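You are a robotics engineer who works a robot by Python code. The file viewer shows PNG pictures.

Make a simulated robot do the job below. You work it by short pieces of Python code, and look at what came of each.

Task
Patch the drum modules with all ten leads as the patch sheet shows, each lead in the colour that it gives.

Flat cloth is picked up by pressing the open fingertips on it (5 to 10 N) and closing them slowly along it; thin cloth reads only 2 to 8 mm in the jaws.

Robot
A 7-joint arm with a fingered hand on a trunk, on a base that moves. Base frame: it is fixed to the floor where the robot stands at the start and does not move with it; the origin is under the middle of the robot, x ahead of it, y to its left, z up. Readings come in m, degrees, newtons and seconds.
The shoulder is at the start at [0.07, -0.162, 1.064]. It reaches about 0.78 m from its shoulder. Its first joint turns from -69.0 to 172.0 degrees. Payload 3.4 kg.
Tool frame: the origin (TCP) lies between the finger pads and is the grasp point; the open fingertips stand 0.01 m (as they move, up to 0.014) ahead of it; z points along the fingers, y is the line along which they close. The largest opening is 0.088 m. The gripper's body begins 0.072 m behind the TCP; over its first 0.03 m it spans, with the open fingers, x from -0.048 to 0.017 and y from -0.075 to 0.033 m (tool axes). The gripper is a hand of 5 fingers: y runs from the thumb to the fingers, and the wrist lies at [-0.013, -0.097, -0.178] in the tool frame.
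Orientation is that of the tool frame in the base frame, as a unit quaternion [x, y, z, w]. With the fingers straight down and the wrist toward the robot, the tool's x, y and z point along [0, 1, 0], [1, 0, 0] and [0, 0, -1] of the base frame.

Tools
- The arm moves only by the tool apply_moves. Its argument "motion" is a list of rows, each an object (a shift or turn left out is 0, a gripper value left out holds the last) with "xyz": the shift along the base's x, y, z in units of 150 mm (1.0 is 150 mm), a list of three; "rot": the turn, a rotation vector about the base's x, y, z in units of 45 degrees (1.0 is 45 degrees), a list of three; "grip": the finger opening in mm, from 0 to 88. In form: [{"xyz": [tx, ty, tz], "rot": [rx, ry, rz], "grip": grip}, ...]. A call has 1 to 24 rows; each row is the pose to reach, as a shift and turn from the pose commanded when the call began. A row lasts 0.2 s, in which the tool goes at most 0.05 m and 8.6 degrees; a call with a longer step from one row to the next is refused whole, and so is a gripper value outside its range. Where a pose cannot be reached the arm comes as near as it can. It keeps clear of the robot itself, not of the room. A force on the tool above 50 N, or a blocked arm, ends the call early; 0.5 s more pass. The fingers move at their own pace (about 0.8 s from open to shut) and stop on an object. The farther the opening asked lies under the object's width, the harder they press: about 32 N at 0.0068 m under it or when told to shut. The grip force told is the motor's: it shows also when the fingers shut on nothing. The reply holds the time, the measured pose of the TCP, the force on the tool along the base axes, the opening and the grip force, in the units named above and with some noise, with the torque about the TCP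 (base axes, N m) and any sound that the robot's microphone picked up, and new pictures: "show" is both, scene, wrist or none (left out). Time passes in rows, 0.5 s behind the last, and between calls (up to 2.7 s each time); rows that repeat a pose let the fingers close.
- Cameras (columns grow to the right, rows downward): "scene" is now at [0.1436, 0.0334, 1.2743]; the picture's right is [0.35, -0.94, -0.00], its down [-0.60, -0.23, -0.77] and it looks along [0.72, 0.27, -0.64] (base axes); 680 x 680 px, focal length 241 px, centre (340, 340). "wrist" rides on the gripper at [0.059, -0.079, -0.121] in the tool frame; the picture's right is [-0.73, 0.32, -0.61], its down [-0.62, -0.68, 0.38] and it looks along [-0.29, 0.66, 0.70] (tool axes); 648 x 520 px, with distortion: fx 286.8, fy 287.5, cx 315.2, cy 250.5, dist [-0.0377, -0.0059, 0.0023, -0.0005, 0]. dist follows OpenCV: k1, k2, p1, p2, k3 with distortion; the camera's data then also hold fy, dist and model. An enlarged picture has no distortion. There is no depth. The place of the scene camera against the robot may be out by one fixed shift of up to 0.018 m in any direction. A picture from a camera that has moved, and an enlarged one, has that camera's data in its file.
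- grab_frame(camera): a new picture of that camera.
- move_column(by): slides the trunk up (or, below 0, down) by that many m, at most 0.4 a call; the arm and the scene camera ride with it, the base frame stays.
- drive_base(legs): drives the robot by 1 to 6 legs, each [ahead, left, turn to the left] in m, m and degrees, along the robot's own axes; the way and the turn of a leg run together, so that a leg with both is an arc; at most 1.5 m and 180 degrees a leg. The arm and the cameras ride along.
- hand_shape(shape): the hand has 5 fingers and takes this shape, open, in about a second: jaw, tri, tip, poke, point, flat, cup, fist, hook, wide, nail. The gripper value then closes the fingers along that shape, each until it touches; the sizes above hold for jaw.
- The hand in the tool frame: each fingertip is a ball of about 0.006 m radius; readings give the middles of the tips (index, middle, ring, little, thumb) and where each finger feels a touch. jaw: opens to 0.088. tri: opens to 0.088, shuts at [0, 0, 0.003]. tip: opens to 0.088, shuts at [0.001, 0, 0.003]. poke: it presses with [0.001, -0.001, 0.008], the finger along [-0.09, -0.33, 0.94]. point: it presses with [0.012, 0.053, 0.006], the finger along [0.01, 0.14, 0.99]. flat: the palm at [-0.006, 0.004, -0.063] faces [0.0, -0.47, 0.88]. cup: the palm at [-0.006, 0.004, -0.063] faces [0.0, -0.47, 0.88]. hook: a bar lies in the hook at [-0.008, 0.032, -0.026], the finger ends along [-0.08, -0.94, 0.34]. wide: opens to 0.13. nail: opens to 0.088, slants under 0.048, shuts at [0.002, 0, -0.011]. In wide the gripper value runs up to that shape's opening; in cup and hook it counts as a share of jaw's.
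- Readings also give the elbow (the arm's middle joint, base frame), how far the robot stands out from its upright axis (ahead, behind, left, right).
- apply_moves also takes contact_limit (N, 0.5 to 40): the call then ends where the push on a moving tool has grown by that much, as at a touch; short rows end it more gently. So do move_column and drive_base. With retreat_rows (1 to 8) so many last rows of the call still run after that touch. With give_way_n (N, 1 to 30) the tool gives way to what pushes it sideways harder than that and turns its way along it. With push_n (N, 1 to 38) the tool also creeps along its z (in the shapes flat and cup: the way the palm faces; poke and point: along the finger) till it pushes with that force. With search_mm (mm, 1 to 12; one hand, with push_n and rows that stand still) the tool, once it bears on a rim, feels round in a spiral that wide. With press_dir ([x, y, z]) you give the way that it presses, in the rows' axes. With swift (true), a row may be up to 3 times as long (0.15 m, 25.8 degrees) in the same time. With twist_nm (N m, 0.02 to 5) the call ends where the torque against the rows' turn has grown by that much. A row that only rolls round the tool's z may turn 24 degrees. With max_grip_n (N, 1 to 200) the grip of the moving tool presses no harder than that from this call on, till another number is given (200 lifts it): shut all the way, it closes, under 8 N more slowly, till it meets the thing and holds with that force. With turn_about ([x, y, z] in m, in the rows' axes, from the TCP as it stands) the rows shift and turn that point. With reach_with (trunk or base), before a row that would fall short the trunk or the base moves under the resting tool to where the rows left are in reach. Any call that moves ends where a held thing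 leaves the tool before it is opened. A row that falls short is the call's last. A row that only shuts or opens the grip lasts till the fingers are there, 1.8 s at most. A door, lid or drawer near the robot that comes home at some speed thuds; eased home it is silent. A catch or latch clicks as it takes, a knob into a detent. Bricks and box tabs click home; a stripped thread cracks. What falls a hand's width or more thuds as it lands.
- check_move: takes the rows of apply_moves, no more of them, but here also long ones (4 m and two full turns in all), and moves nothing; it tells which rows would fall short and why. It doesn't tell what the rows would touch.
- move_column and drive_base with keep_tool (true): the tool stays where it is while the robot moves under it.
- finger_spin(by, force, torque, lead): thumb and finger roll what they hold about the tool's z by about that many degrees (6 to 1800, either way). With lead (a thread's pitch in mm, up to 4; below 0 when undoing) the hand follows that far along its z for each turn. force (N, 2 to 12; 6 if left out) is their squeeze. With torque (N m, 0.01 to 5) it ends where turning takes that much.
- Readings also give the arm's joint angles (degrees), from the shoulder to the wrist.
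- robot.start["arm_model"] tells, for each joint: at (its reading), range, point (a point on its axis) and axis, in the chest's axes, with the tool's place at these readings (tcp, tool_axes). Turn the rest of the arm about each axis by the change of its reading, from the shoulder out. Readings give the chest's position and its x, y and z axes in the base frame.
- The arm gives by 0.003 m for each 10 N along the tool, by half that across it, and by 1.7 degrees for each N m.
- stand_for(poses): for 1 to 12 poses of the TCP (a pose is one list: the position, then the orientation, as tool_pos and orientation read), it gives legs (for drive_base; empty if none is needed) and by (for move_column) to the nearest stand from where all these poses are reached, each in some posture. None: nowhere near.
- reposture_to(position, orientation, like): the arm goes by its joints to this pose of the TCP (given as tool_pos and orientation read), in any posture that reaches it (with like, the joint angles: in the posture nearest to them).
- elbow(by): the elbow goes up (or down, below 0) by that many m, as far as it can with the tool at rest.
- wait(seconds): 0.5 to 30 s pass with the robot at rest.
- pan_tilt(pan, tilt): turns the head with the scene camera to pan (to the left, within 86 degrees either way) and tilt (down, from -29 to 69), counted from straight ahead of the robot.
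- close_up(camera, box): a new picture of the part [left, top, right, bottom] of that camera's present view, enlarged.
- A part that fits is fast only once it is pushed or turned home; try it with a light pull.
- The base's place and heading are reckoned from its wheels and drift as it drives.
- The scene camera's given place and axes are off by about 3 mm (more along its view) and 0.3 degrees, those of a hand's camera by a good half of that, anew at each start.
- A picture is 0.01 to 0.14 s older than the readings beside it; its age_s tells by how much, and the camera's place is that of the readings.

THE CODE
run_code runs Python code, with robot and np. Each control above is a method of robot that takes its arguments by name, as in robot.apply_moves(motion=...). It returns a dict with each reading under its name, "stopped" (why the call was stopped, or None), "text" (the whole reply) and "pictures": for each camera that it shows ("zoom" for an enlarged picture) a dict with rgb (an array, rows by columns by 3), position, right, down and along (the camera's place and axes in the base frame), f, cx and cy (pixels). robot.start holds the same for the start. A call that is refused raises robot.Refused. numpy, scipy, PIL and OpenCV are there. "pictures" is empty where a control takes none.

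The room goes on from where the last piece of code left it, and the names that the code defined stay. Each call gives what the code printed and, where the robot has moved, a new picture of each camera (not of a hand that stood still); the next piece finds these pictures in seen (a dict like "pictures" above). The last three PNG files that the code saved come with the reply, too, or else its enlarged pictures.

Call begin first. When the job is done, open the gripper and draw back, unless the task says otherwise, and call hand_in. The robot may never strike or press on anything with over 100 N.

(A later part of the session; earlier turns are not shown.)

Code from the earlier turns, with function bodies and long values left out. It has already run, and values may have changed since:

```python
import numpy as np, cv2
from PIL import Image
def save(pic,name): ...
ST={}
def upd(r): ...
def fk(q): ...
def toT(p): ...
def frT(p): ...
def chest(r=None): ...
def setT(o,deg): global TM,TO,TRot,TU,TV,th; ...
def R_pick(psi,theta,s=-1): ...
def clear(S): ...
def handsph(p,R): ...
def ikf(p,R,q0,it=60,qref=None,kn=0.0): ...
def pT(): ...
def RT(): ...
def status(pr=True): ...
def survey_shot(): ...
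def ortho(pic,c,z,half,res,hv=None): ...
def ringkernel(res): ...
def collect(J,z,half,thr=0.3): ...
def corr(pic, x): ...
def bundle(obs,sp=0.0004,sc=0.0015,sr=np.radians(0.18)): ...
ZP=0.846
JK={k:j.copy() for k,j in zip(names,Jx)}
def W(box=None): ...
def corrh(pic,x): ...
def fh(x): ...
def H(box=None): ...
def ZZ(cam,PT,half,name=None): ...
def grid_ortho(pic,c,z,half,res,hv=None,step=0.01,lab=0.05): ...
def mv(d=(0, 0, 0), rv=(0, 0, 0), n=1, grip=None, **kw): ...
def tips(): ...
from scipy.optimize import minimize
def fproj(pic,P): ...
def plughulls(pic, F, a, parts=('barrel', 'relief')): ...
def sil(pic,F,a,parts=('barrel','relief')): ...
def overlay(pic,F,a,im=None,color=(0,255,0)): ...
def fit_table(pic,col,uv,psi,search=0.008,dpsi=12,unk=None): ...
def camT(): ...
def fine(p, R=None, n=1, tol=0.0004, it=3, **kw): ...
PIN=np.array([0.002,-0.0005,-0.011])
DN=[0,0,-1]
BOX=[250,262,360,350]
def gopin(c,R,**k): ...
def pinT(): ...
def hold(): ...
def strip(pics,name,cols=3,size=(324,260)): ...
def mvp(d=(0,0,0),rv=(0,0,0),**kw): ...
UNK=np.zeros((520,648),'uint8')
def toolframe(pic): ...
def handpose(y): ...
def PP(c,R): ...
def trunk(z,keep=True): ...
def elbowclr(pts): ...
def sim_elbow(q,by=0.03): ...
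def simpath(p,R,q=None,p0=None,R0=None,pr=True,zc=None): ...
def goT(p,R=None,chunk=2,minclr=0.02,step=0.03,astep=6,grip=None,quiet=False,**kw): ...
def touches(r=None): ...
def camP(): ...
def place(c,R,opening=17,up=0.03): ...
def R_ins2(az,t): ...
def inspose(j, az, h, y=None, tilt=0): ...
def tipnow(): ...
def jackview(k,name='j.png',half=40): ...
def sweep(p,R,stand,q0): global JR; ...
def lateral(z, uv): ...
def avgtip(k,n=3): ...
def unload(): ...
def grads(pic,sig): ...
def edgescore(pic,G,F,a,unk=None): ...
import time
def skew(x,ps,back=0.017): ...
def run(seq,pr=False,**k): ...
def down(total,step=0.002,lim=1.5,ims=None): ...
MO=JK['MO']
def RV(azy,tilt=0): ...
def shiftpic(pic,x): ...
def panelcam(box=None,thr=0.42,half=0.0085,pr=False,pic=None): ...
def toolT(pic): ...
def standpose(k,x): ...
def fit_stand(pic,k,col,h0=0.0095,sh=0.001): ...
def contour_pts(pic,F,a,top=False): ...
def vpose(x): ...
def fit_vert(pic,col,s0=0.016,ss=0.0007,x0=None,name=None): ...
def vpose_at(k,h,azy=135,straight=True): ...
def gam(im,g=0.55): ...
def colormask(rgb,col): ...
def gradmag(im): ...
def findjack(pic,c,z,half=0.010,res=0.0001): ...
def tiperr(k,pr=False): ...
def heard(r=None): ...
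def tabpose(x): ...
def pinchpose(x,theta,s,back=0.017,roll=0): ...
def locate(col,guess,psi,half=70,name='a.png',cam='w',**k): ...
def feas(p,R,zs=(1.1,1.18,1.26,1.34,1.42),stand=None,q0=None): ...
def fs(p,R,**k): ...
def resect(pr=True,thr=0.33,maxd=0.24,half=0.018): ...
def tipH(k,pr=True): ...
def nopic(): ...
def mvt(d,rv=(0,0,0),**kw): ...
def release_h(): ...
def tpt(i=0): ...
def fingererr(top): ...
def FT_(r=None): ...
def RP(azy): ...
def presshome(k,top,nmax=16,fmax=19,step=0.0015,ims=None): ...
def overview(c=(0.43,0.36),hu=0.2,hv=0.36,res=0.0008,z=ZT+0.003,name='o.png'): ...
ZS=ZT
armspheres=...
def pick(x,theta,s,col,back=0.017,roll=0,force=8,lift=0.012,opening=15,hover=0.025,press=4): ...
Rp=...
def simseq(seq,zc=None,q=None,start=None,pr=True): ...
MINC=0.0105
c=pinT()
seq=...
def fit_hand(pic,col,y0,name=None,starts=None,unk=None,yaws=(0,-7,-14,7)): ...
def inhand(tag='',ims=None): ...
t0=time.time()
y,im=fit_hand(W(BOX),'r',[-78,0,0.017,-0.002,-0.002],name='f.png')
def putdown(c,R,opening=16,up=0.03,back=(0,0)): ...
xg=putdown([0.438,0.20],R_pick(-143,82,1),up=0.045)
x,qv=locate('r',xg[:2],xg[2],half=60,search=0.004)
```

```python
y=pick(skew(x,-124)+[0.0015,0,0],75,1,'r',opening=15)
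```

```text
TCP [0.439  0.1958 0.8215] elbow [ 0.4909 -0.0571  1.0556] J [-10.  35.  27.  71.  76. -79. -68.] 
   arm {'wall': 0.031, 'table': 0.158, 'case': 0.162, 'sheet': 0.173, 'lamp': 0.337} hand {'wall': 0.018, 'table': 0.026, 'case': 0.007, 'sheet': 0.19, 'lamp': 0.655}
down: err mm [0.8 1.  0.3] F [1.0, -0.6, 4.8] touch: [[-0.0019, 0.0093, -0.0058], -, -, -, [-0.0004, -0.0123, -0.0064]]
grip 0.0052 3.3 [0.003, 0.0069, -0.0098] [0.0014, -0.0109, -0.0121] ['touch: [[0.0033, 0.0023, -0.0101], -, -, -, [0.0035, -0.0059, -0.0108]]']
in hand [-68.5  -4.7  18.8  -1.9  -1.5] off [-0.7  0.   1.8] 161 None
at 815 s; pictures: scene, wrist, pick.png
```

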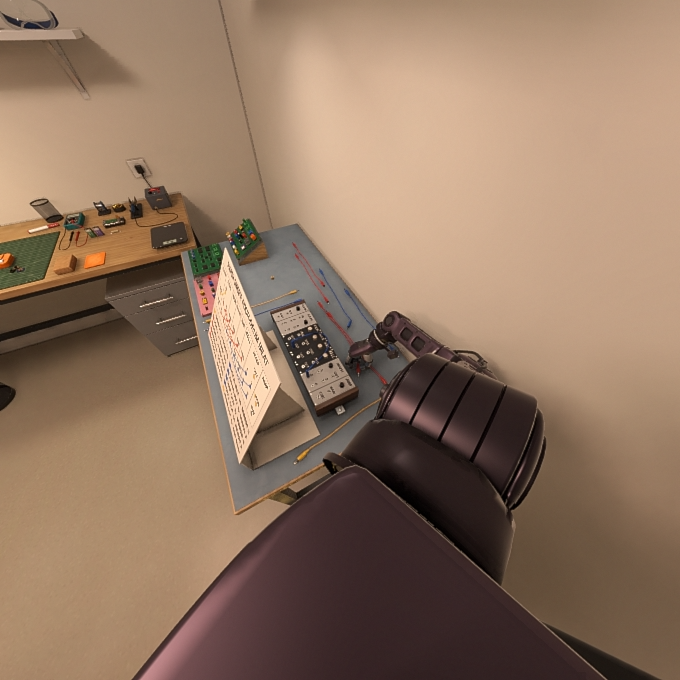

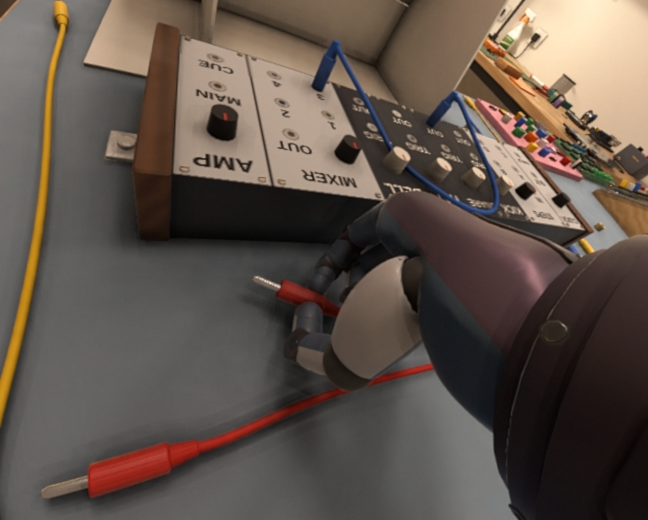

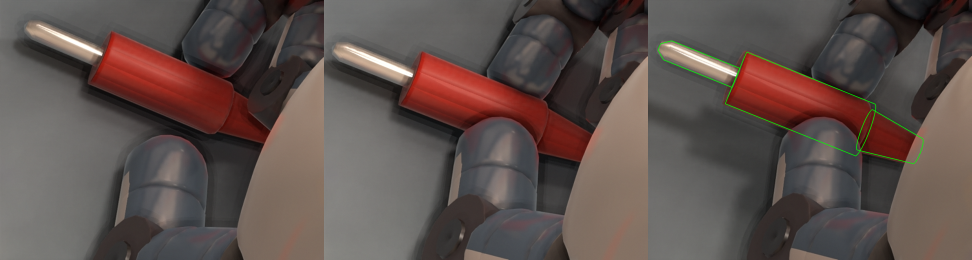

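```python
c=pinT(); ims=[]
run([PP([c[0],c[1]-0.005,0.845],R_pick(-120,90,1)),PP([0.425,c[1]-0.015,0.88],R_pick(-108,105,1))],step=0.02,astep=5,minclr=0.012); inhand('1',ims)
assert ST['r']['grip_width']>0.002
run([PP([0.39,0.18,0.90],R_pick(-92,120,1)),PP([0.37,0.18,0.91],R_pick(-82,135,1))],step=0.02,astep=5); inhand('2',ims)
strip(ims,'s.png',cols=2)
```

```text
TCP [0.4261 0.1895 0.8692] elbow [ 0.4557 -0.131   1.025 ] J [-19.  21.  41. 103.  62. -81. -86.] 
   arm {'wall': 0.074, 'table': 0.176, 'case': 0.178, 'sheet': 0.179, 'lamp': 0.338} hand {'wall': 0.062, 'table': 0.072, 'case': 0.03, 'sheet': 0.165, 'lamp': 0.6}
1 hand [-84.4  -6.9  19.   -1.8  -1.9] q 192 grip 0.0045 3.9
TCP [0.3675 0.1888 0.9039] elbow [ 0.4648 -0.1754  1.0371] J [ -28.   19.   36.  111.   79.  -66. -122.] 
   arm {'wall': 0.082, 'table': 0.186, 'case': 0.181, 'sheet': 0.188, 'lamp': 0.337} hand {'wall': 0.09, 'table': 0.104, 'case': 0.058, 'sheet': 0.112, 'lamp': 0.605}
2 hand [-92.7  -6.3  18.4  -3.9  -1.7] q 158 grip 0.0046 3.0
at 828 s; pictures: scene, wrist, s.png
```

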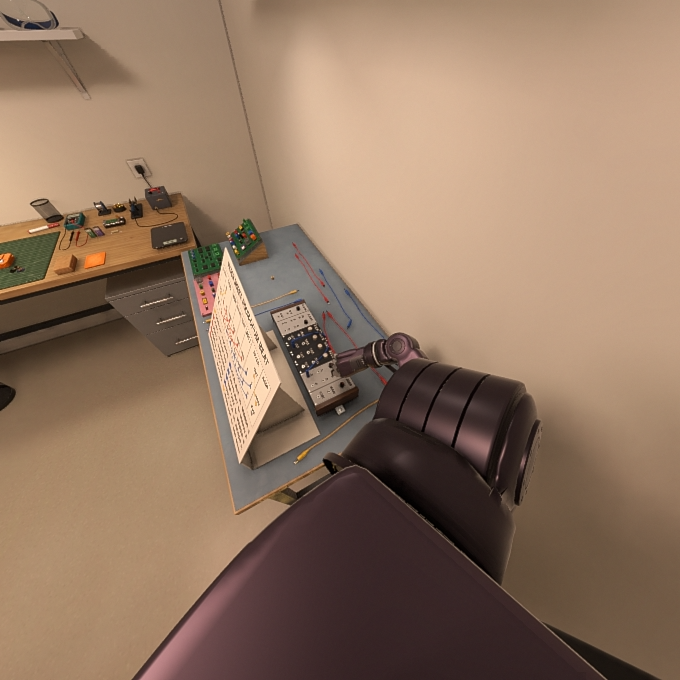

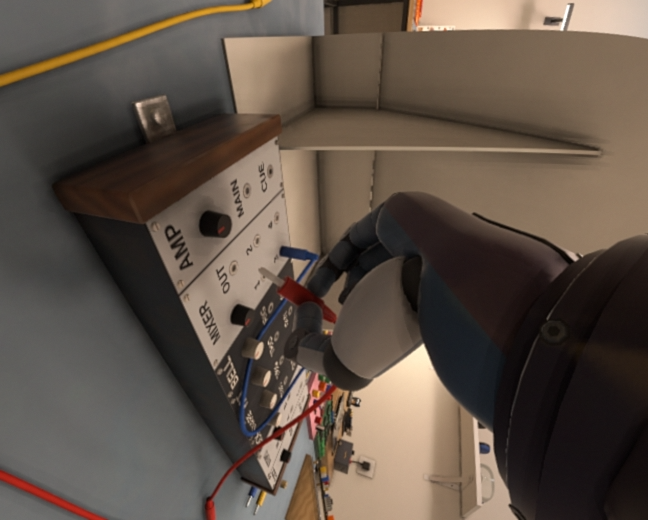

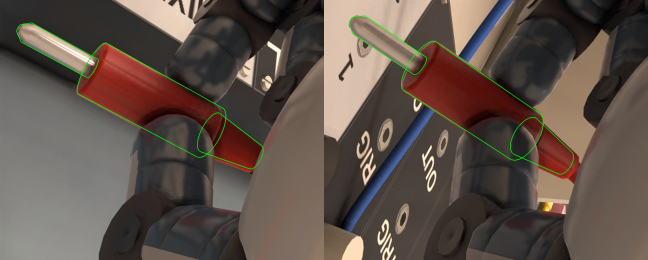

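```python
a=ZZ('h',[0.39,0.27,0.89],45); b=W([190,270,430,463]); Image.fromarray(np.hstack([cv2.resize(gam(a['rgb'],0.8),(520,520)),gam(b['rgb'],0.7)])).save('a.png')
```

```text
at 829 s; pictures: a.png
```

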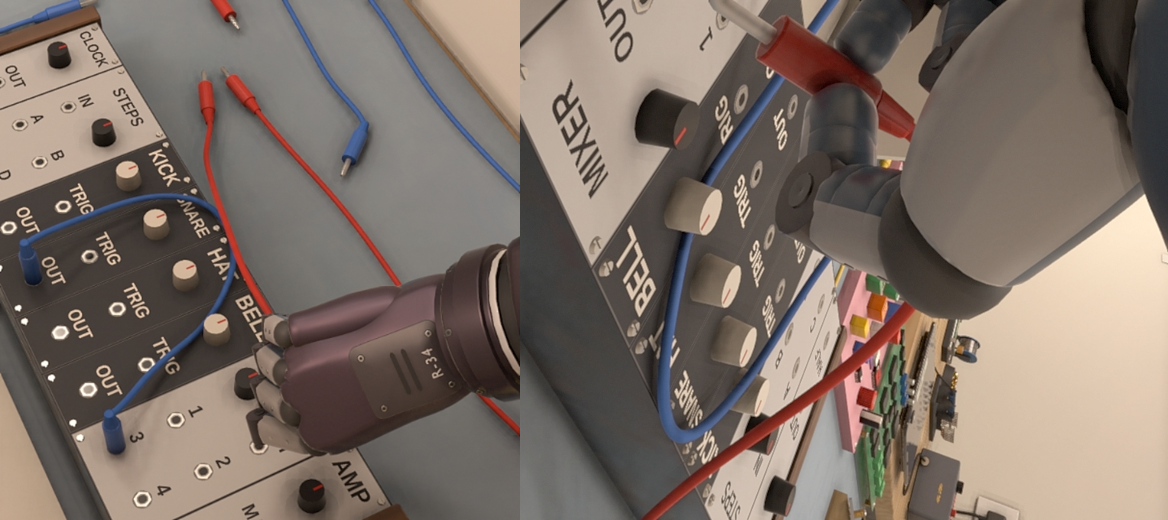

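```python
ims=[]
run([PP([0.345,0.28,0.925],R_pick(-78,135,1)),PP([0.325,0.375,0.925],R_pick(-70,138,1))],step=0.02,astep=5); inhand('1',ims)
a=ZZ('h',[0.39,0.42,0.89],57); strip(ims+[a],'s.png',cols=2,size=(520,480))
```

```text
TCP [0.3205 0.3847 0.9174] elbow [0.4423 0.0391 1.0672] J [  15.   35.   12.   66.   84.  -69. -137.] 
   arm {'wall': 0.105, 'table': 0.199, 'case': 0.161, 'sheet': 0.132, 'lamp': 0.336} hand {'wall': 0.116, 'table': 0.117, 'case': 0.071, 'sheet': 0.073, 'lamp': 0.6}
1 hand [-90.   -2.9  18.7  -3.6  -2.1] q 162 grip 0.0046 3.0
at 834 s; pictures: scene, wrist, s.png
```

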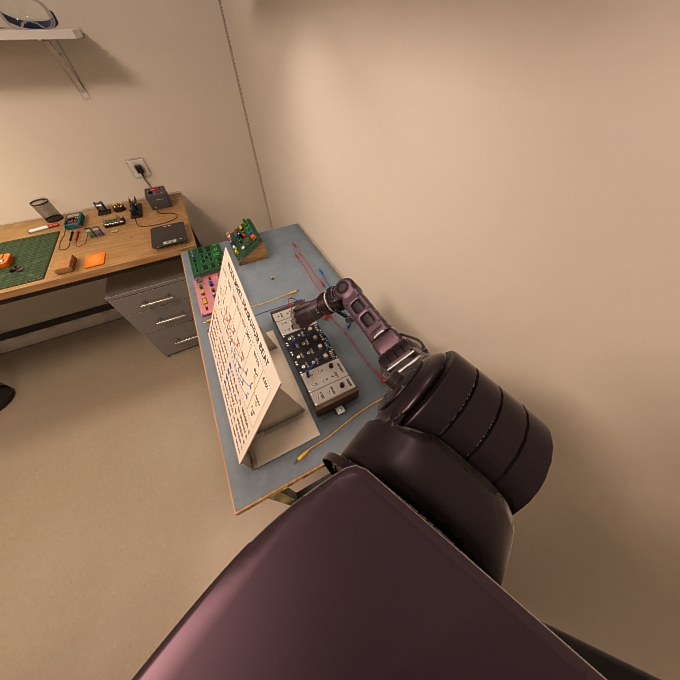

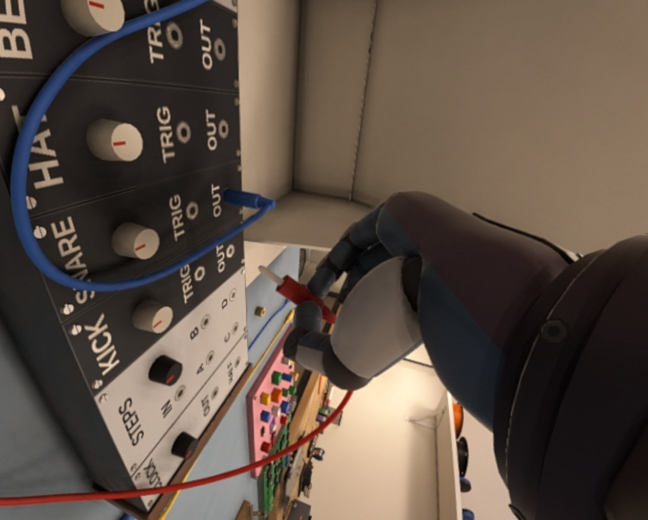

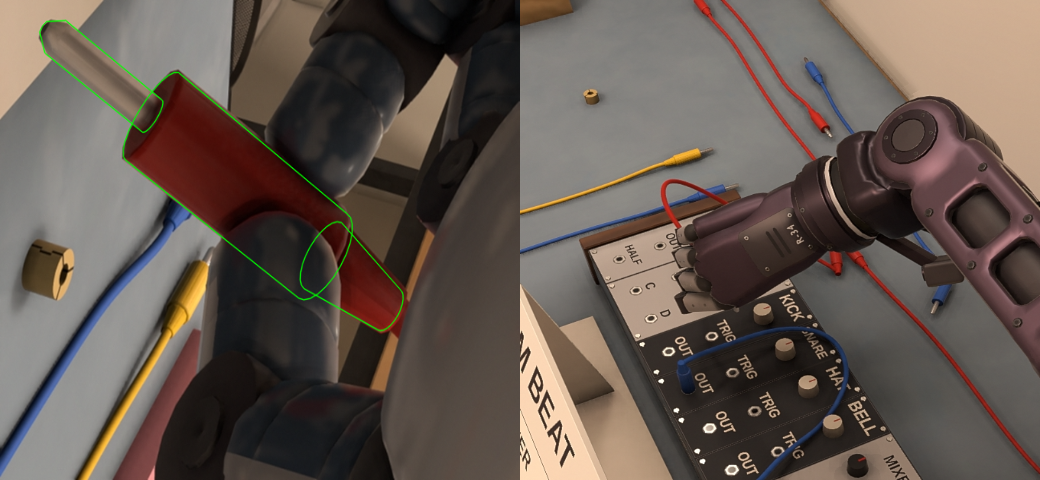

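```python
ims=[]
for az in (110,118):
    ST_y=ST['y']; p,R=inspose(JK['KT'],az,0.0,tilt=-12); S=handsph(p,R); print(az,R.apply([0,0,1]).round(2),S[-1].round(3),fs(p,R,zs=(1.1,1.18,1.26)),clear(S))
    p,R=inspose(JK['KT'],az,0.0,tilt=12); print(R.apply([0,0,1]).round(2))
run([('z',1.2),PP([0.32,0.385,0.92],R_pick(-66,158,1))],step=0.02,astep=5); inhand('1',ims)
a=ZZ('h',[0.39,0.42,0.89],57); strip(ims+[a],'s.png',cols=2,size=(520,480))
```

```text
110 [-0.34  0.92 -0.21] [0.435 0.299 0.84  0.019]     7     9    -8 {'wall': 0.11, 'table': 0.021, 'case': 0.019, 'sheet': 0.063, 'lamp': 0.722}
[-0.32  0.92  0.21]
118 [-0.47  0.86 -0.21] [0.446 0.316 0.84  0.019]     9     6   -15 {'wall': 0.095, 'table': 0.021, 'case': 0.024, 'sheet': 0.068, 'lamp': 0.722}
[-0.45  0.87  0.21]
TCP [0.3208 0.3863 0.9196] elbow [0.4721 0.0453 0.9912] J [  15.   42.   13.   82.   85.  -74. -119.] 
   arm {'wall': 0.075, 'table': 0.123, 'case': 0.11, 'sheet': 0.133, 'lamp': 0.434} hand {'wall': 0.115, 'table': 0.119, 'case': 0.073, 'sheet': 0.074, 'lamp': 0.597}
TCP [0.3142 0.3959 0.9178] elbow [0.4498 0.0274 0.9628] J [  12.   35.   21.   78.   93.  -70. -145.] 
   arm {'wall': 0.097, 'table': 0.095, 'case': 0.078, 'sheet': 0.133, 'lamp': 0.434} hand {'wall': 0.102, 'table': 0.09, 'case': 0.064, 'sheet': 0.072, 'lamp': 0.648}
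1 hand [-88.7  -4.2  17.9  -5.5  -1. ] q 167 grip 0.0041 3.5
at 840 s; pictures: scene, wrist, s.png
```

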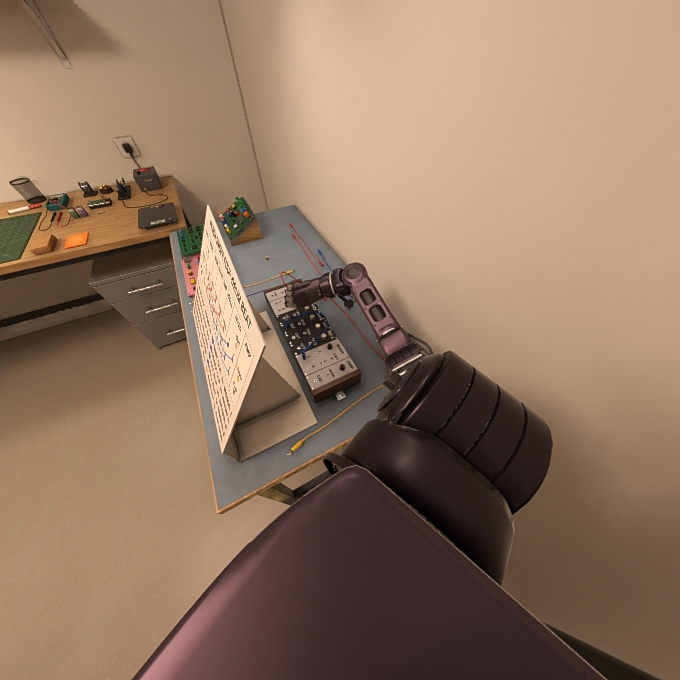

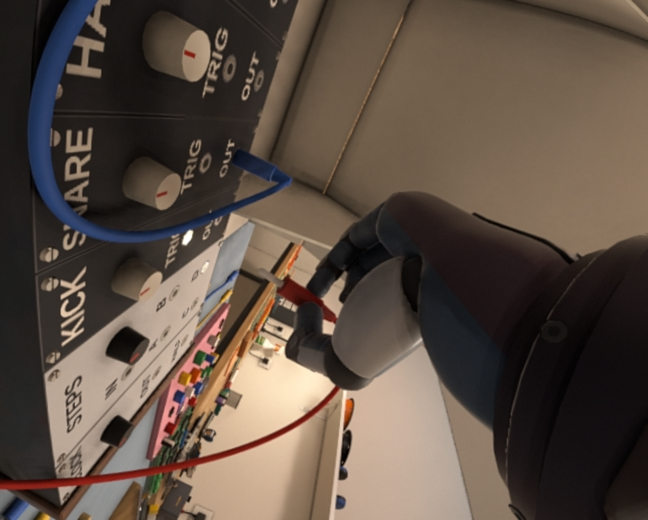

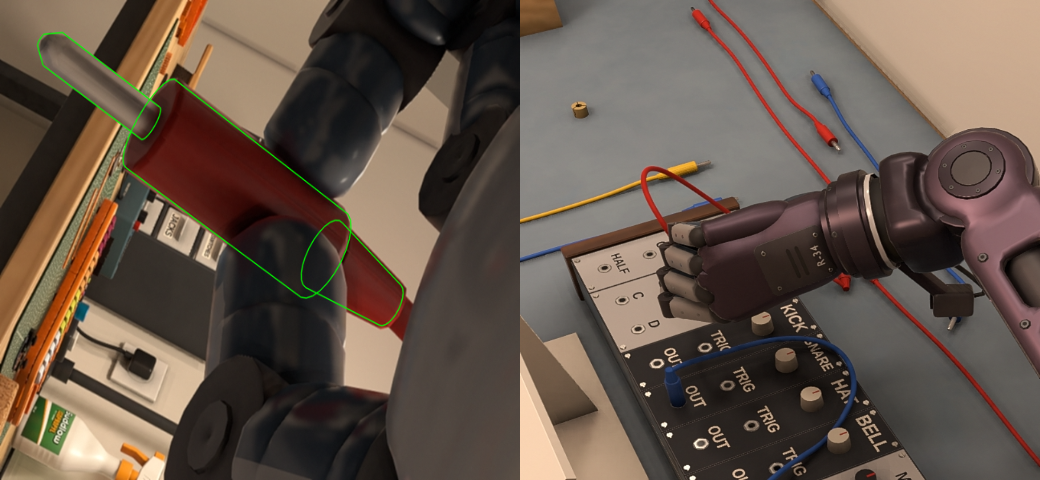

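```python
run([inspose(JK['KT'],113,0.02,tilt=-8)],step=0.012,astep=4)
ims=[]; inhand('',ims); e,dv,side,a=tipH('KT'); print(clear(handsph(pT(),RT())))
z=jackview('KT',half=54)
```

```text
TCP [0.3088 0.3964 0.8986] elbow [0.4193 0.0159 0.9412] J [  12.   27.   27.   71.  101.  -70. -165.] 
   arm {'wall': 0.112, 'table': 0.073, 'case': 0.043, 'sheet': 0.127, 'lamp': 0.434} hand {'wall': 0.101, 'table': 0.033, 'case': 0.023, 'sheet': 0.066, 'lamp': 0.711}
 hand [-92.9  -6.7  18.1  -4.6  -1.7] q 185 grip 0.0041 4.0
tipH [ 1.1 -2.4 21.1] depth -2.3 side 1.3 n 0 axis [  7.  -10.2]
{'wall': 0.101, 'table': 0.033, 'case': 0.023, 'sheet': 0.066, 'lamp': 0.711}
at 842 s; pictures: scene, wrist, j.png
```

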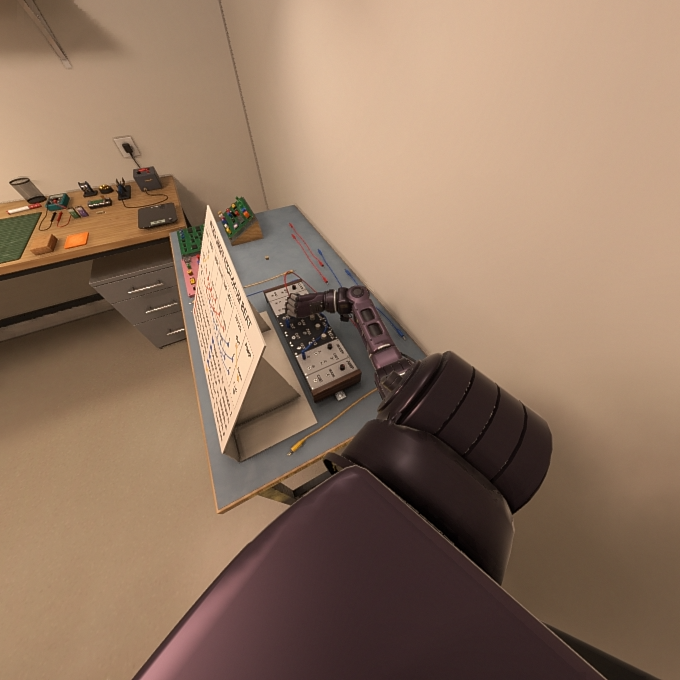

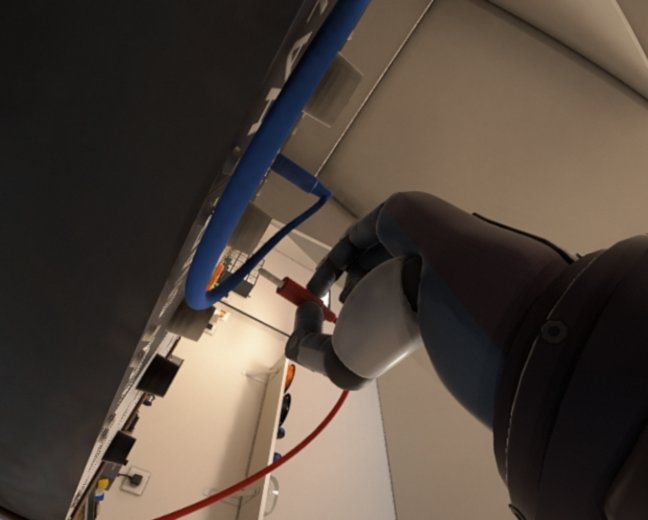

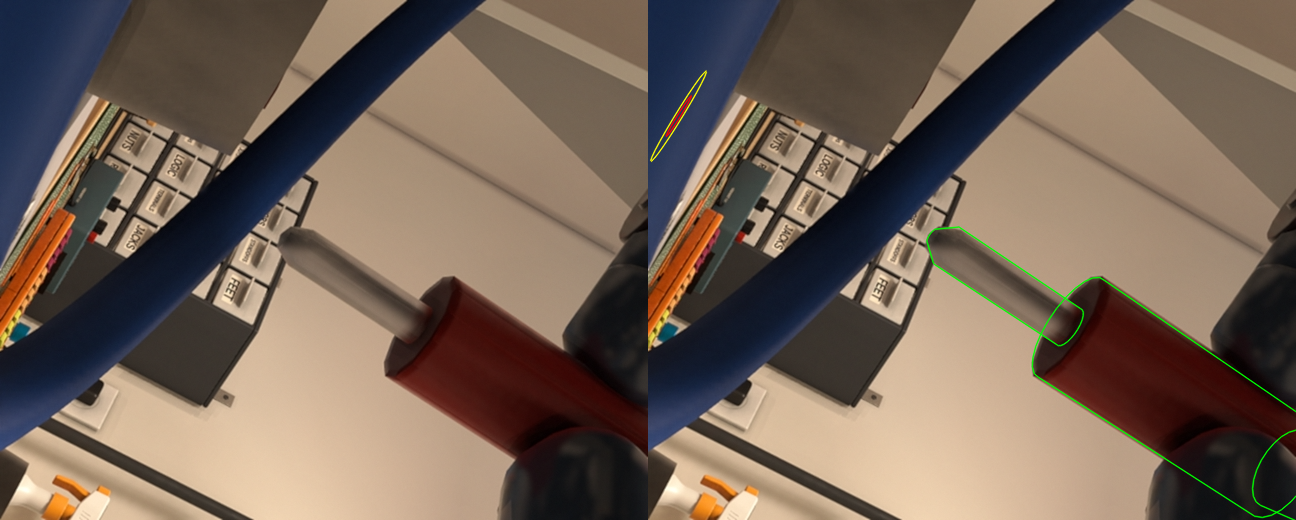

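```python
def rawtip(k): return tipnow()[0]-[*JK[k],ZP]
r=mv([0,0,0.022],n=3); B=[]
for i in range(3):
    e,dv,side,a=tipH('KT',pr=(i==0)); B.append(e-rawtip('KT'))
    if i<2: r=mv([0,0,-0.002],n=2)
bias=np.mean(B,0); print('bias',(np.array(B)*1000).round(1))
def plugsig(col):
    z=W(BOX); m=colormask(z['rgb'],col); m[:,330:]=0; m[UNK>0]=0; m=(m>0.5).astype('uint8'); m=cv2.morphologyEx(m,cv2.MORPH_OPEN,np.ones((9,9),'uint8'))
    n,lab,st,cen=cv2.connectedComponentsWithStats(m)
    if n<2: return None,z
    i=1+np.argmax(st[1:,4]); ys,xs_=np.nonzero(lab==i); pt,Rt=toolframe(z); F,a=handpose(ST['y']); p=fproj(z,np.array([pt+Rt.apply(F),pt+Rt.apply(F+a*0.01)])); d=p[1]-p[0]; d/=np.linalg.norm(d)
    s=xs_*d[0]+ys*d[1]; t=-xs_*d[1]+ys*d[0]; s1=np.percentile(s,99); k=s>s1-50
    return np.array([s1,(np.percentile(t[k],2)+np.percentile(t[k],98))/2])/z['f']*0.145*1000,z
r=mv(np.array([-e[0],-e[1],0.008-e[2]]),n=5,contact_limit=3); print(r['stopped'],r['force'])
E=[]
for i in range(4):
    r=mv([0,0,-0.001],n=2); E.append(rawtip('KT')+bias+[0,0,-0.001*(3-i)])
e=np.mean(E,0); print((np.array(E)*1000).round(1)); inhand(); s0,z=plugsig('r'); print(s0); save(z,'z.png')
```

```text
resect [('COUT', 0.53), ('A', 0.44), ('C', 0.44), ('D', 0.5), ('KT', 0.66), ('KO', 0.75), ('ST', 0.66), ('HO', 0.59)] shift [ 0.8 -0.5 -0.5] [0.02 0.04 0.34] res [56.6  0.5  0.7  0.9  0.3  0.2  0.1  0.4]
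tipH [ 2.1 -3.4 40.5] depth -3.6 side 1.6 n 8 axis [  7.  -10.3]
tipH [ 1.7 -3.  38.8] depth -3.1 side 1.5 n 8 axis [  7.  -10.2]
tipH [ 2.5 -2.4 37.9] depth -3.4 side 0.5 n 7 axis [  7.1 -10.2]
bias [[ 0.3 -1.2 -0.4]
 [ 0.4 -0.4 -0.2]
 [ 0.4 -0.9 -1.1]]
None [0.4, 0.0, 0.0]
[[ 0.  -1.8  4.3]
 [-0.7 -0.3  4. ]
 [-0.7 -0.   3.4]
 [ 0.  -2.1  3.2]]
 hand [-93.5  -6.1  -6.3  -7.2  -2.6] q 82 grip 0.0045 3.6
[-21.7368  -2.5147]
at 848 s; pictures: scene, wrist, z.png
```

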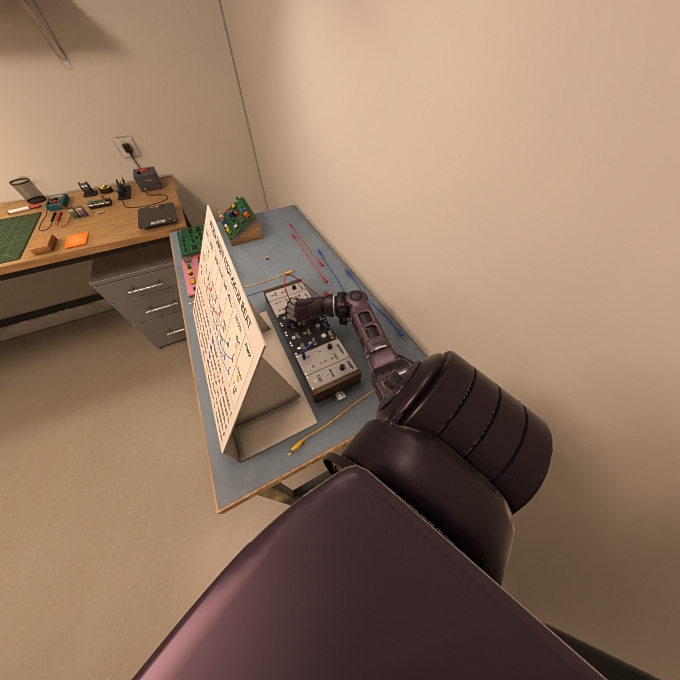

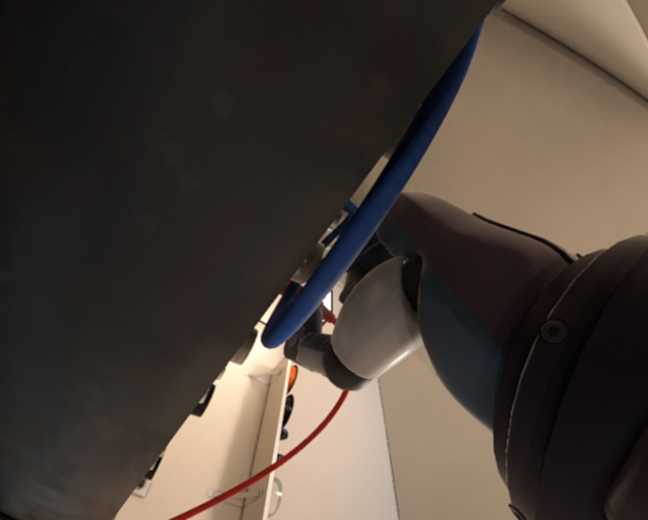

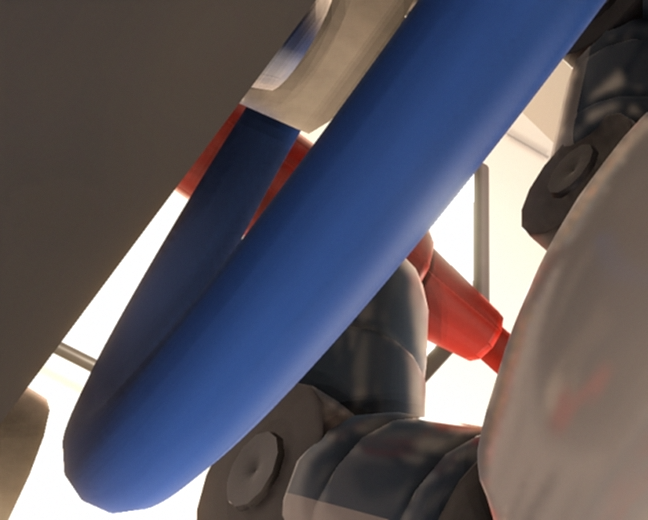

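```python
ST['y']=np.array([-92.9,-6.7,0.0181,-0.0046,-0.0017])
def relief(col='r'):
    z=W(BOX); m=colormask(z['rgb'],col); m[:,:436]=0; m[:225]=0; m[400:]=0; m[:,505:]=0; ys,xs_=np.nonzero(m>0.5)
    return (np.array([xs_.mean(),ys.mean(),len(ys)/100]) if len(ys) else np.zeros(3)),z
r=mv([-0.0004,0.0016,0],n=2); ims=[]
for i in range(7):
    r=mv([0,0,-0.0013],n=2,contact_limit=2.5); s,z=relief(); ims.append(z)
    print(i,FT_().round(1),r['stopped'] and 'STOP',r['grip_width'],s.round(1),((rawtip('KT')+bias)*1000).round(1))
    if i==0: s0=s
    if r['stopped'] or r['force'][2]>1.8 or np.abs(s-s0)[:2].max()>5: break
strip(ims[:1]+ims[-2:],'s.png')
```

```text
0 [-0.4 -1.  -0.2] None 0.0045 [468.3 323.9  43.2] [0.3 0.5 2. ]
1 [ 0.1  0.7 -0.4] None 0.0045 [467.3 322.5  44.6] [-1.1  0.6  0.6]
2 [-0.4 -0.4  0.8] None 0.0045 [469.9 326.2  42.4] [-1.6  0.1 -0.1]
3 [-0.4  0.3  2.1] None 0.0037 [480.5 347.   23.7] [-1.3  1.6 -1.5]
at 852 s; pictures: scene, wrist, s.png
```

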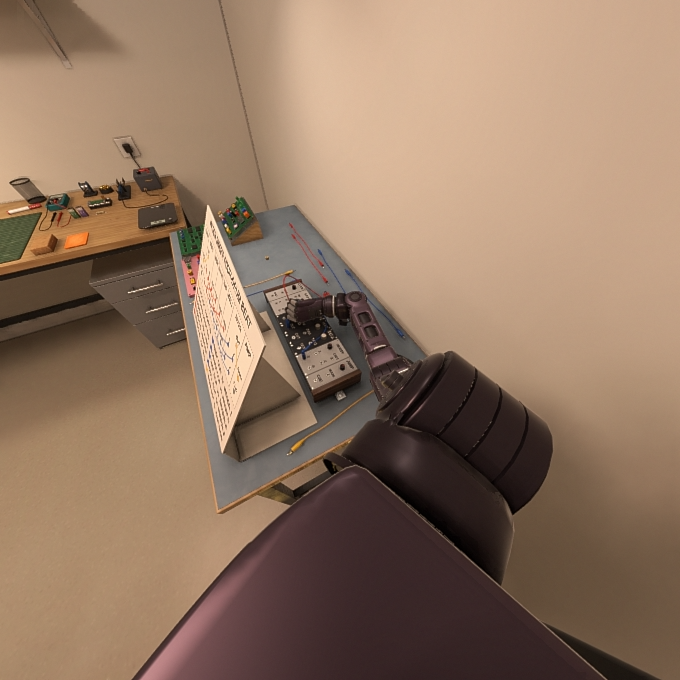

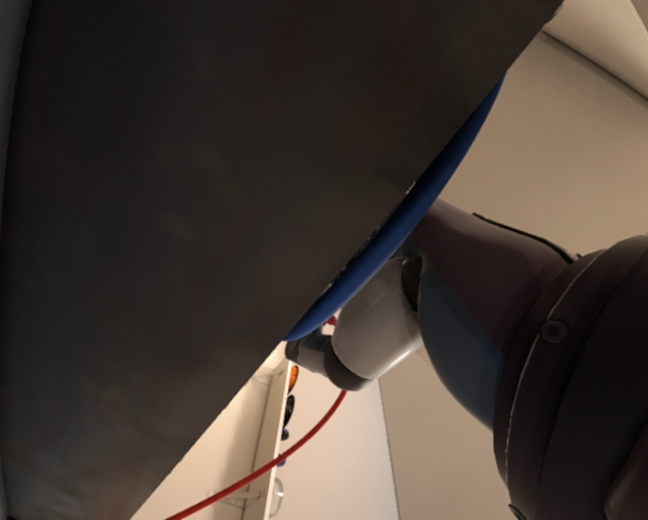

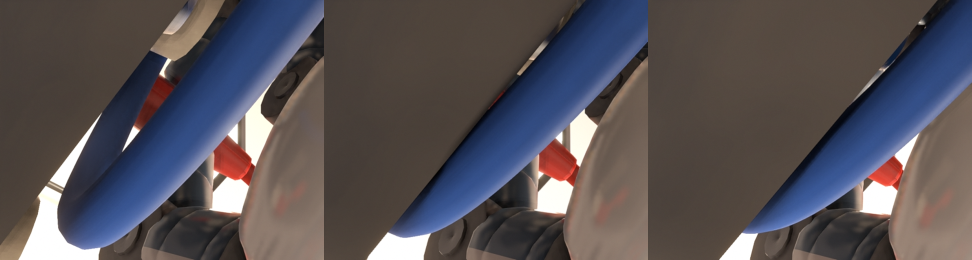

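```python
r=mv([0,0,0.035],n=5); ims=[]; inhand('0',ims)
seq=[PP([0.36,0.32,0.91],R_pick(-80,145,1)),('z',1.28),PP([0.42,0.26,0.885],R_pick(-100,115,1)),PP([0.445,0.235,0.84],R_pick(-108,97,1))]
print(simseq(seq)); strip(ims,'s.png',cols=1,size=(648,520))
```

```text
0 hand [-89.7  -4.   17.4  -5.   -2.2] q 173 grip 0.0032 3.0
[0.358 0.33  0.905] [  -7.   36.   29.  100.   82.  -64. -117.] err 0.0000 arm {'wall': 0.058, 'case': 0.057} hand {}
z 1.28 [  -6.   30.   26.   88.   84.  -60. -133.] err 0.0000 {}
[0.421 0.266 0.876] [ -6.  25.  39.  94.  62. -81. -97.] err 0.0000 arm {} hand {}
[0.446 0.238 0.829] [ -7.  32.  33.  80.  66. -81. -87.] err 0.0000 arm {'wall': 0.047} hand {'case': 0.011}
True
at 854 s; pictures: scene, wrist, s.png
```

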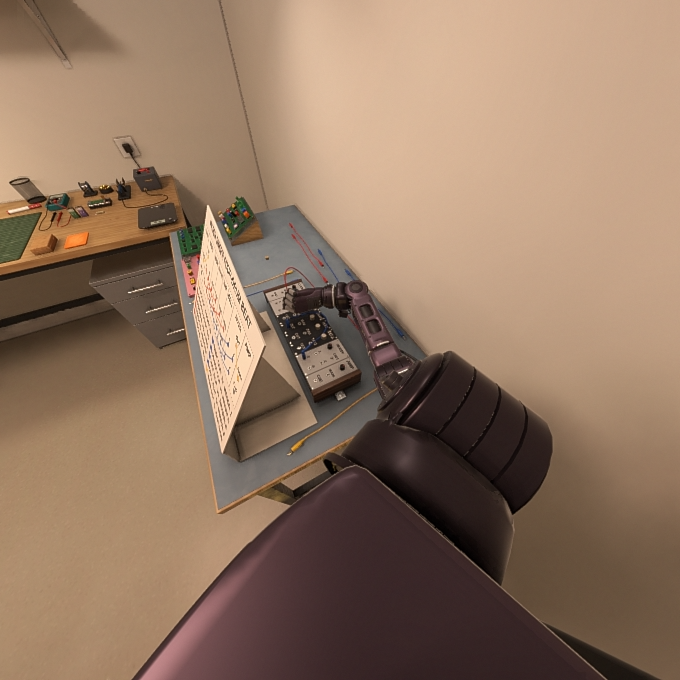

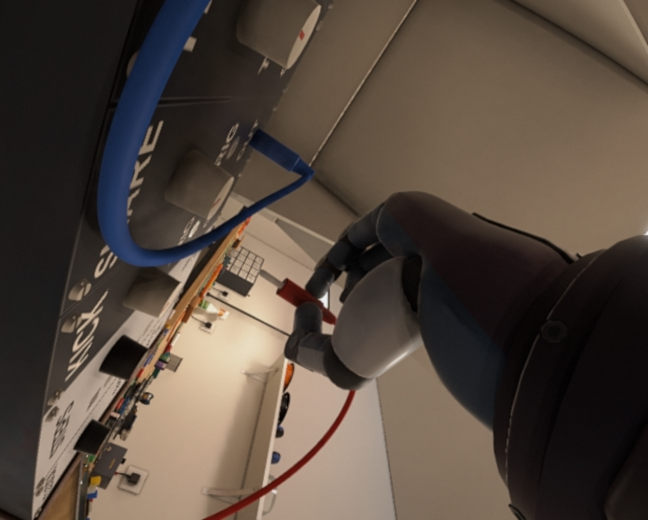

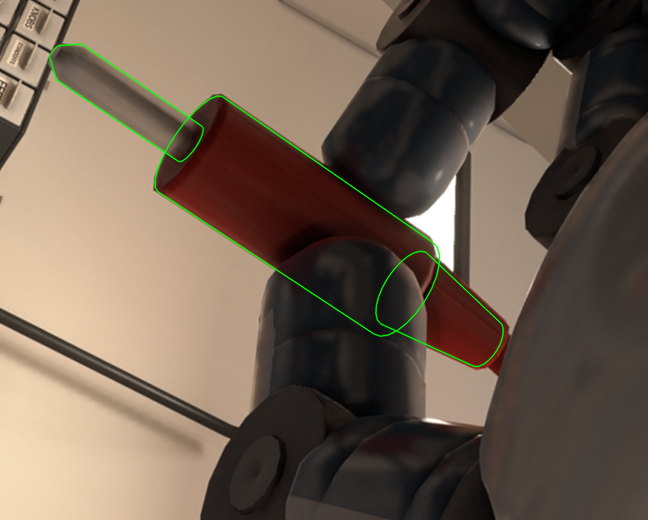

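```python
run(seq[:3]+[PP([0.446,0.215,0.84],R_pick(-118,95,1))],step=0.02,astep=5); inhand()
xg=putdown([0.446,0.19],R_pick(-120,abs(ST['y'][0]),1),up=0.045,back=(0.004,0.008)); print(xg)
x,qv=locate('r',xg[:2],xg[2],half=60,search=0.008,dpsi=24)
```

```text
TCP [0.3593 0.3294 0.9043] elbow [ 0.4206 -0.0486  0.9955] J [  -1.   22.   35.   89.   74.  -71. -134.] 
   arm {'wall': 0.107, 'table': 0.133, 'case': 0.118, 'sheet': 0.146, 'lamp': 0.359} hand {'wall': 0.092, 'table': 0.102, 'case': 0.056, 'sheet': 0.106, 'lamp': 0.628}
TCP [0.4457 0.2173 0.8288] elbow [ 0.4891 -0.0898  1.0268] J [-16.  32.  33.  88.  68. -74. -74.] 
   arm {'wall': 0.048, 'table': 0.16, 'case': 0.158, 'sheet': 0.17, 'lamp': 0.357} hand {'wall': 0.039, 'table': 0.033, 'case': 0.012, 'sheet': 0.188, 'lamp': 0.638}
 hand [-71.7   0.2  18.1  -5.2  -2.1] q 158 grip 0.0029 3.6
TCP [0.4445 0.1896 0.8076] elbow [ 0.5078 -0.0454  1.0489] J [-10.  40.  22.  68.  83. -81. -70.] 
   arm {'wall': 0.019, 'table': 0.141, 'case': 0.16, 'sheet': 0.166, 'lamp': 0.358} hand {'wall': 0.007, 'table': 0.012, 'case': 0.01, 'sheet': 0.195, 'lamp': 0.673}
[   0.4384    0.1732 -120.5043]
plug [   0.4421    0.1709 -108.8609] fit 0.8 195
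at 877 s; pictures: scene, wrist, a.png
```

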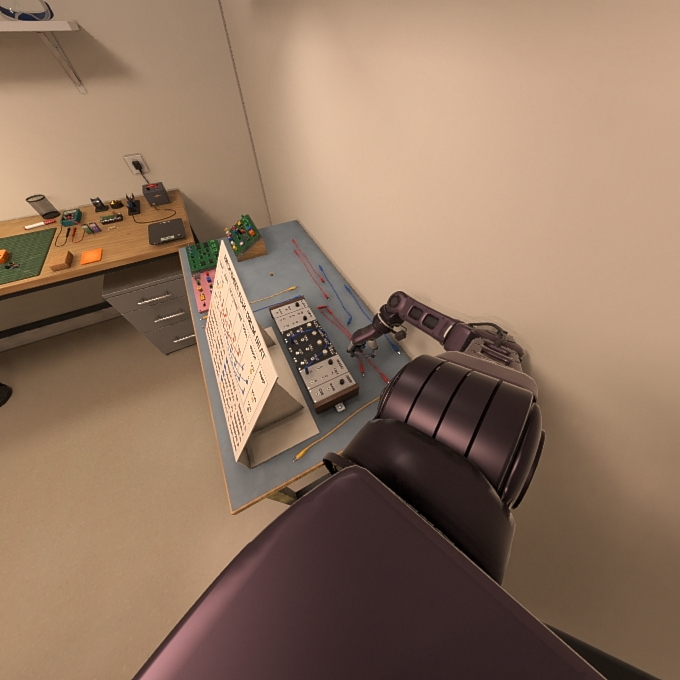

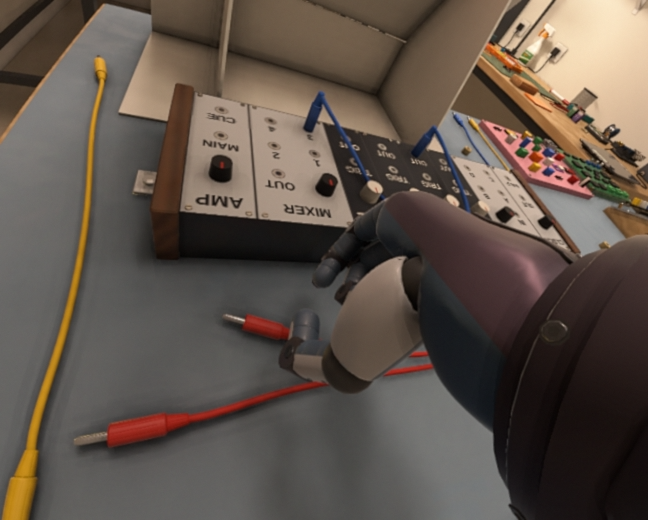

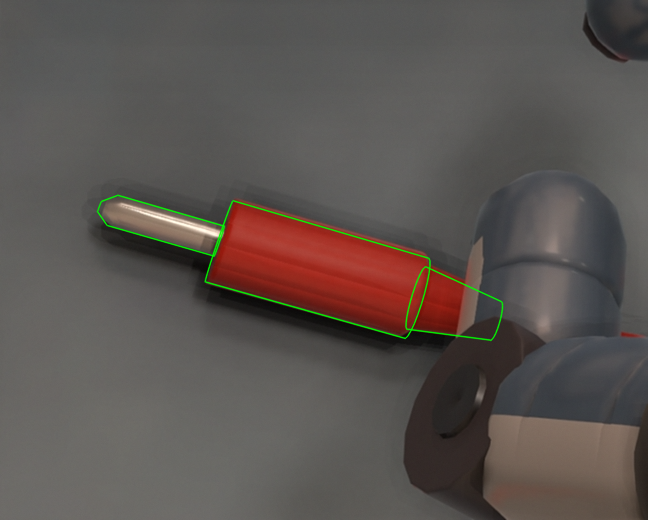

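```python
status()
def g(tag=''):
    r=ST['r']; t0_,t1_=tpt(0),tpt(4); ft=np.array(r['fingertips'])
    print(tag,'w',round(r['grip_width']*1000,1),'N',r['grasp_force'],'Fz',r['force'][2],'tips',(ft[0]*1000).round(1),(ft[4]*1000).round(1),'t',None if t0_ is None else (t0_*1000).round(1),None if t1_ is None else (t1_*1000).round(1))
def godown(x,theta,s=1,back=0.017,opening=15,press=4,hover=0.025):
    pp,Rp=pinchpose(x,theta,s,back=back)
    if abs(ST['r']['grip_width']*1000-opening)>3: mv(grip=opening,max_grip_n=5)
    run([(pp+[0,0,hover],Rp)],minclr=0.008); assert simseq([(pp-[0,0,0.004],Rp)],pr=False)
    fine(pp+[0,0,0.011],Rp,contact_limit=4,it=2); d=pp-camT()[0]
    r=mv([d[0],d[1],d[2]-0.004],n=8,contact_limit=2)
    r=mv(n=4,push_n=press,press_dir=DN); c=camP(); e=c-(pp+Rp.apply(PIN)); print('down: err mm',(e*1000).round(1),'F',r['force'])
    if e[2]>0.0025 or np.hypot(*e[:2])>0.004:
        print(touches()); mv([0,0,0.012],n=3); raise RuntimeError('not down on the table')
    return pp,Rp
MINC=0.004
run([PP(pinT()-[0.002,0.004,0.012],R_pick(-115,88,1)),('e',-0.03)],minclr=0.002); MINC=0.0105
pp,Rp=godown(skew(x,-112),88); ims=[W(BOX)]
r=mv(grip=0,n=6,max_grip_n=5,push_n=4,press_dir=DN); g('5N')
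r=mv(grip=0,n=6,max_grip_n=11,push_n=3,press_dir=DN); g('11N'); ims.append(W(BOX))
rv=(R_pick(-112,74,1)*Rp.inv()).as_rotvec(degrees=True)
r=mvp([0,0,0],rv,n=6,push_n=2.5,press_dir=DN); g('tilt'); ims.append(W(BOX)); status()
r=mv([0,0,0.008],n=2); g('lift')
for i in range(2): r=mv(n=5); g('wait')
y,im=fit_hand(W(BOX),'r',[-74,0,0.017,-0.002,-0.002],yaws=(0,-6)); ST['y']=y; print(y,ST['off'],ST['q']); strip(ims+[im],'s.png',cols=4)
```

```text
TCP [0.4484 0.1967 0.844 ] elbow [ 0.5548 -0.039   1.1024] J [-17.  54.  10.  73. 102. -70. -65.] 
   arm {'wall': -0.008, 'table': 0.177, 'case': 0.203, 'sheet': 0.176, 'lamp': 0.357} hand {'wall': 0.003, 'table': 0.048, 'case': 0.026, 'sheet': 0.199, 'lamp': 0.636}
[0.448 0.195 0.832] [-22.  43.  24.  86.  83. -68. -71.] err 0.0000 arm {'wall': -0.014} hand {'wall': 0.011, 'case': 0.016}
Traceback (most recent call last):
  File "code171", line 16, in <module>
    run([PP(pinT()-[0.002,0.004,0.012],R_pick(-115,88,1)),('e',-0.03)],minclr=0.002); MINC=0.0105
    ~~~^^^^^^^^^^^^^^^^^^^^^^^^^^^^^^^^^^^^^^^^^^^^^^^^^^^^^^^^^^^^^^^^^^^^^^^^^^^^^
  File "code112", line 24, in run
    if not simseq(seq,pr=pr): raise RuntimeError('path check failed')
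                              ^^^^^^^^^^^^^^^^^^^^^^^^^^^^^^^^^^^^^^^
RuntimeError: path check failed
at 877 s; pictures: none, as the robot has not moved
```

```python
print([l for l in ST['r']['text'].split('\n') if 'lean' in l or 'stops' in l or 'force' in l])
r=upd(robot.elbow(by=-0.05)); print([l for l in r['text'].split('\n') if 'lean' in l or 'elbow' in l]); status()
print(simseq([PP(pinT()-[0.002,0.004,0.012],R_pick(-115,88,1)),('z',1.32)]))
```

```text
['force: [0.7, 0.0, -0.1]', 'grasp_force: 0.0', 'stops so far: 1, the hardest at 54 N']
['elbow: [0.9142, -0.1084, 1.0791]']
TCP [0.4486 0.1964 0.8438] elbow [ 0.5338 -0.0461  1.0743] J [-14.  47.  20.  73.  91. -79. -64.] 
   arm {'wall': 0.007, 'table': 0.176, 'case': 0.192, 'sheet': 0.172, 'lamp': 0.357} hand {'wall': 0.003, 'table': 0.048, 'case': 0.026, 'sheet': 0.199, 'lamp': 0.637}
[0.448 0.195 0.832] [-19.  38.  29.  86.  78. -75. -72.] err 0.0000 arm {'wall': 0.011} hand {'wall': 0.011, 'case': 0.016}
z 1.32 [-16.  36.  25.  77.  77. -71. -79.] err 0.0000 {'wall': 0.029}
False
at 877 s; pictures: scene, wrist
```

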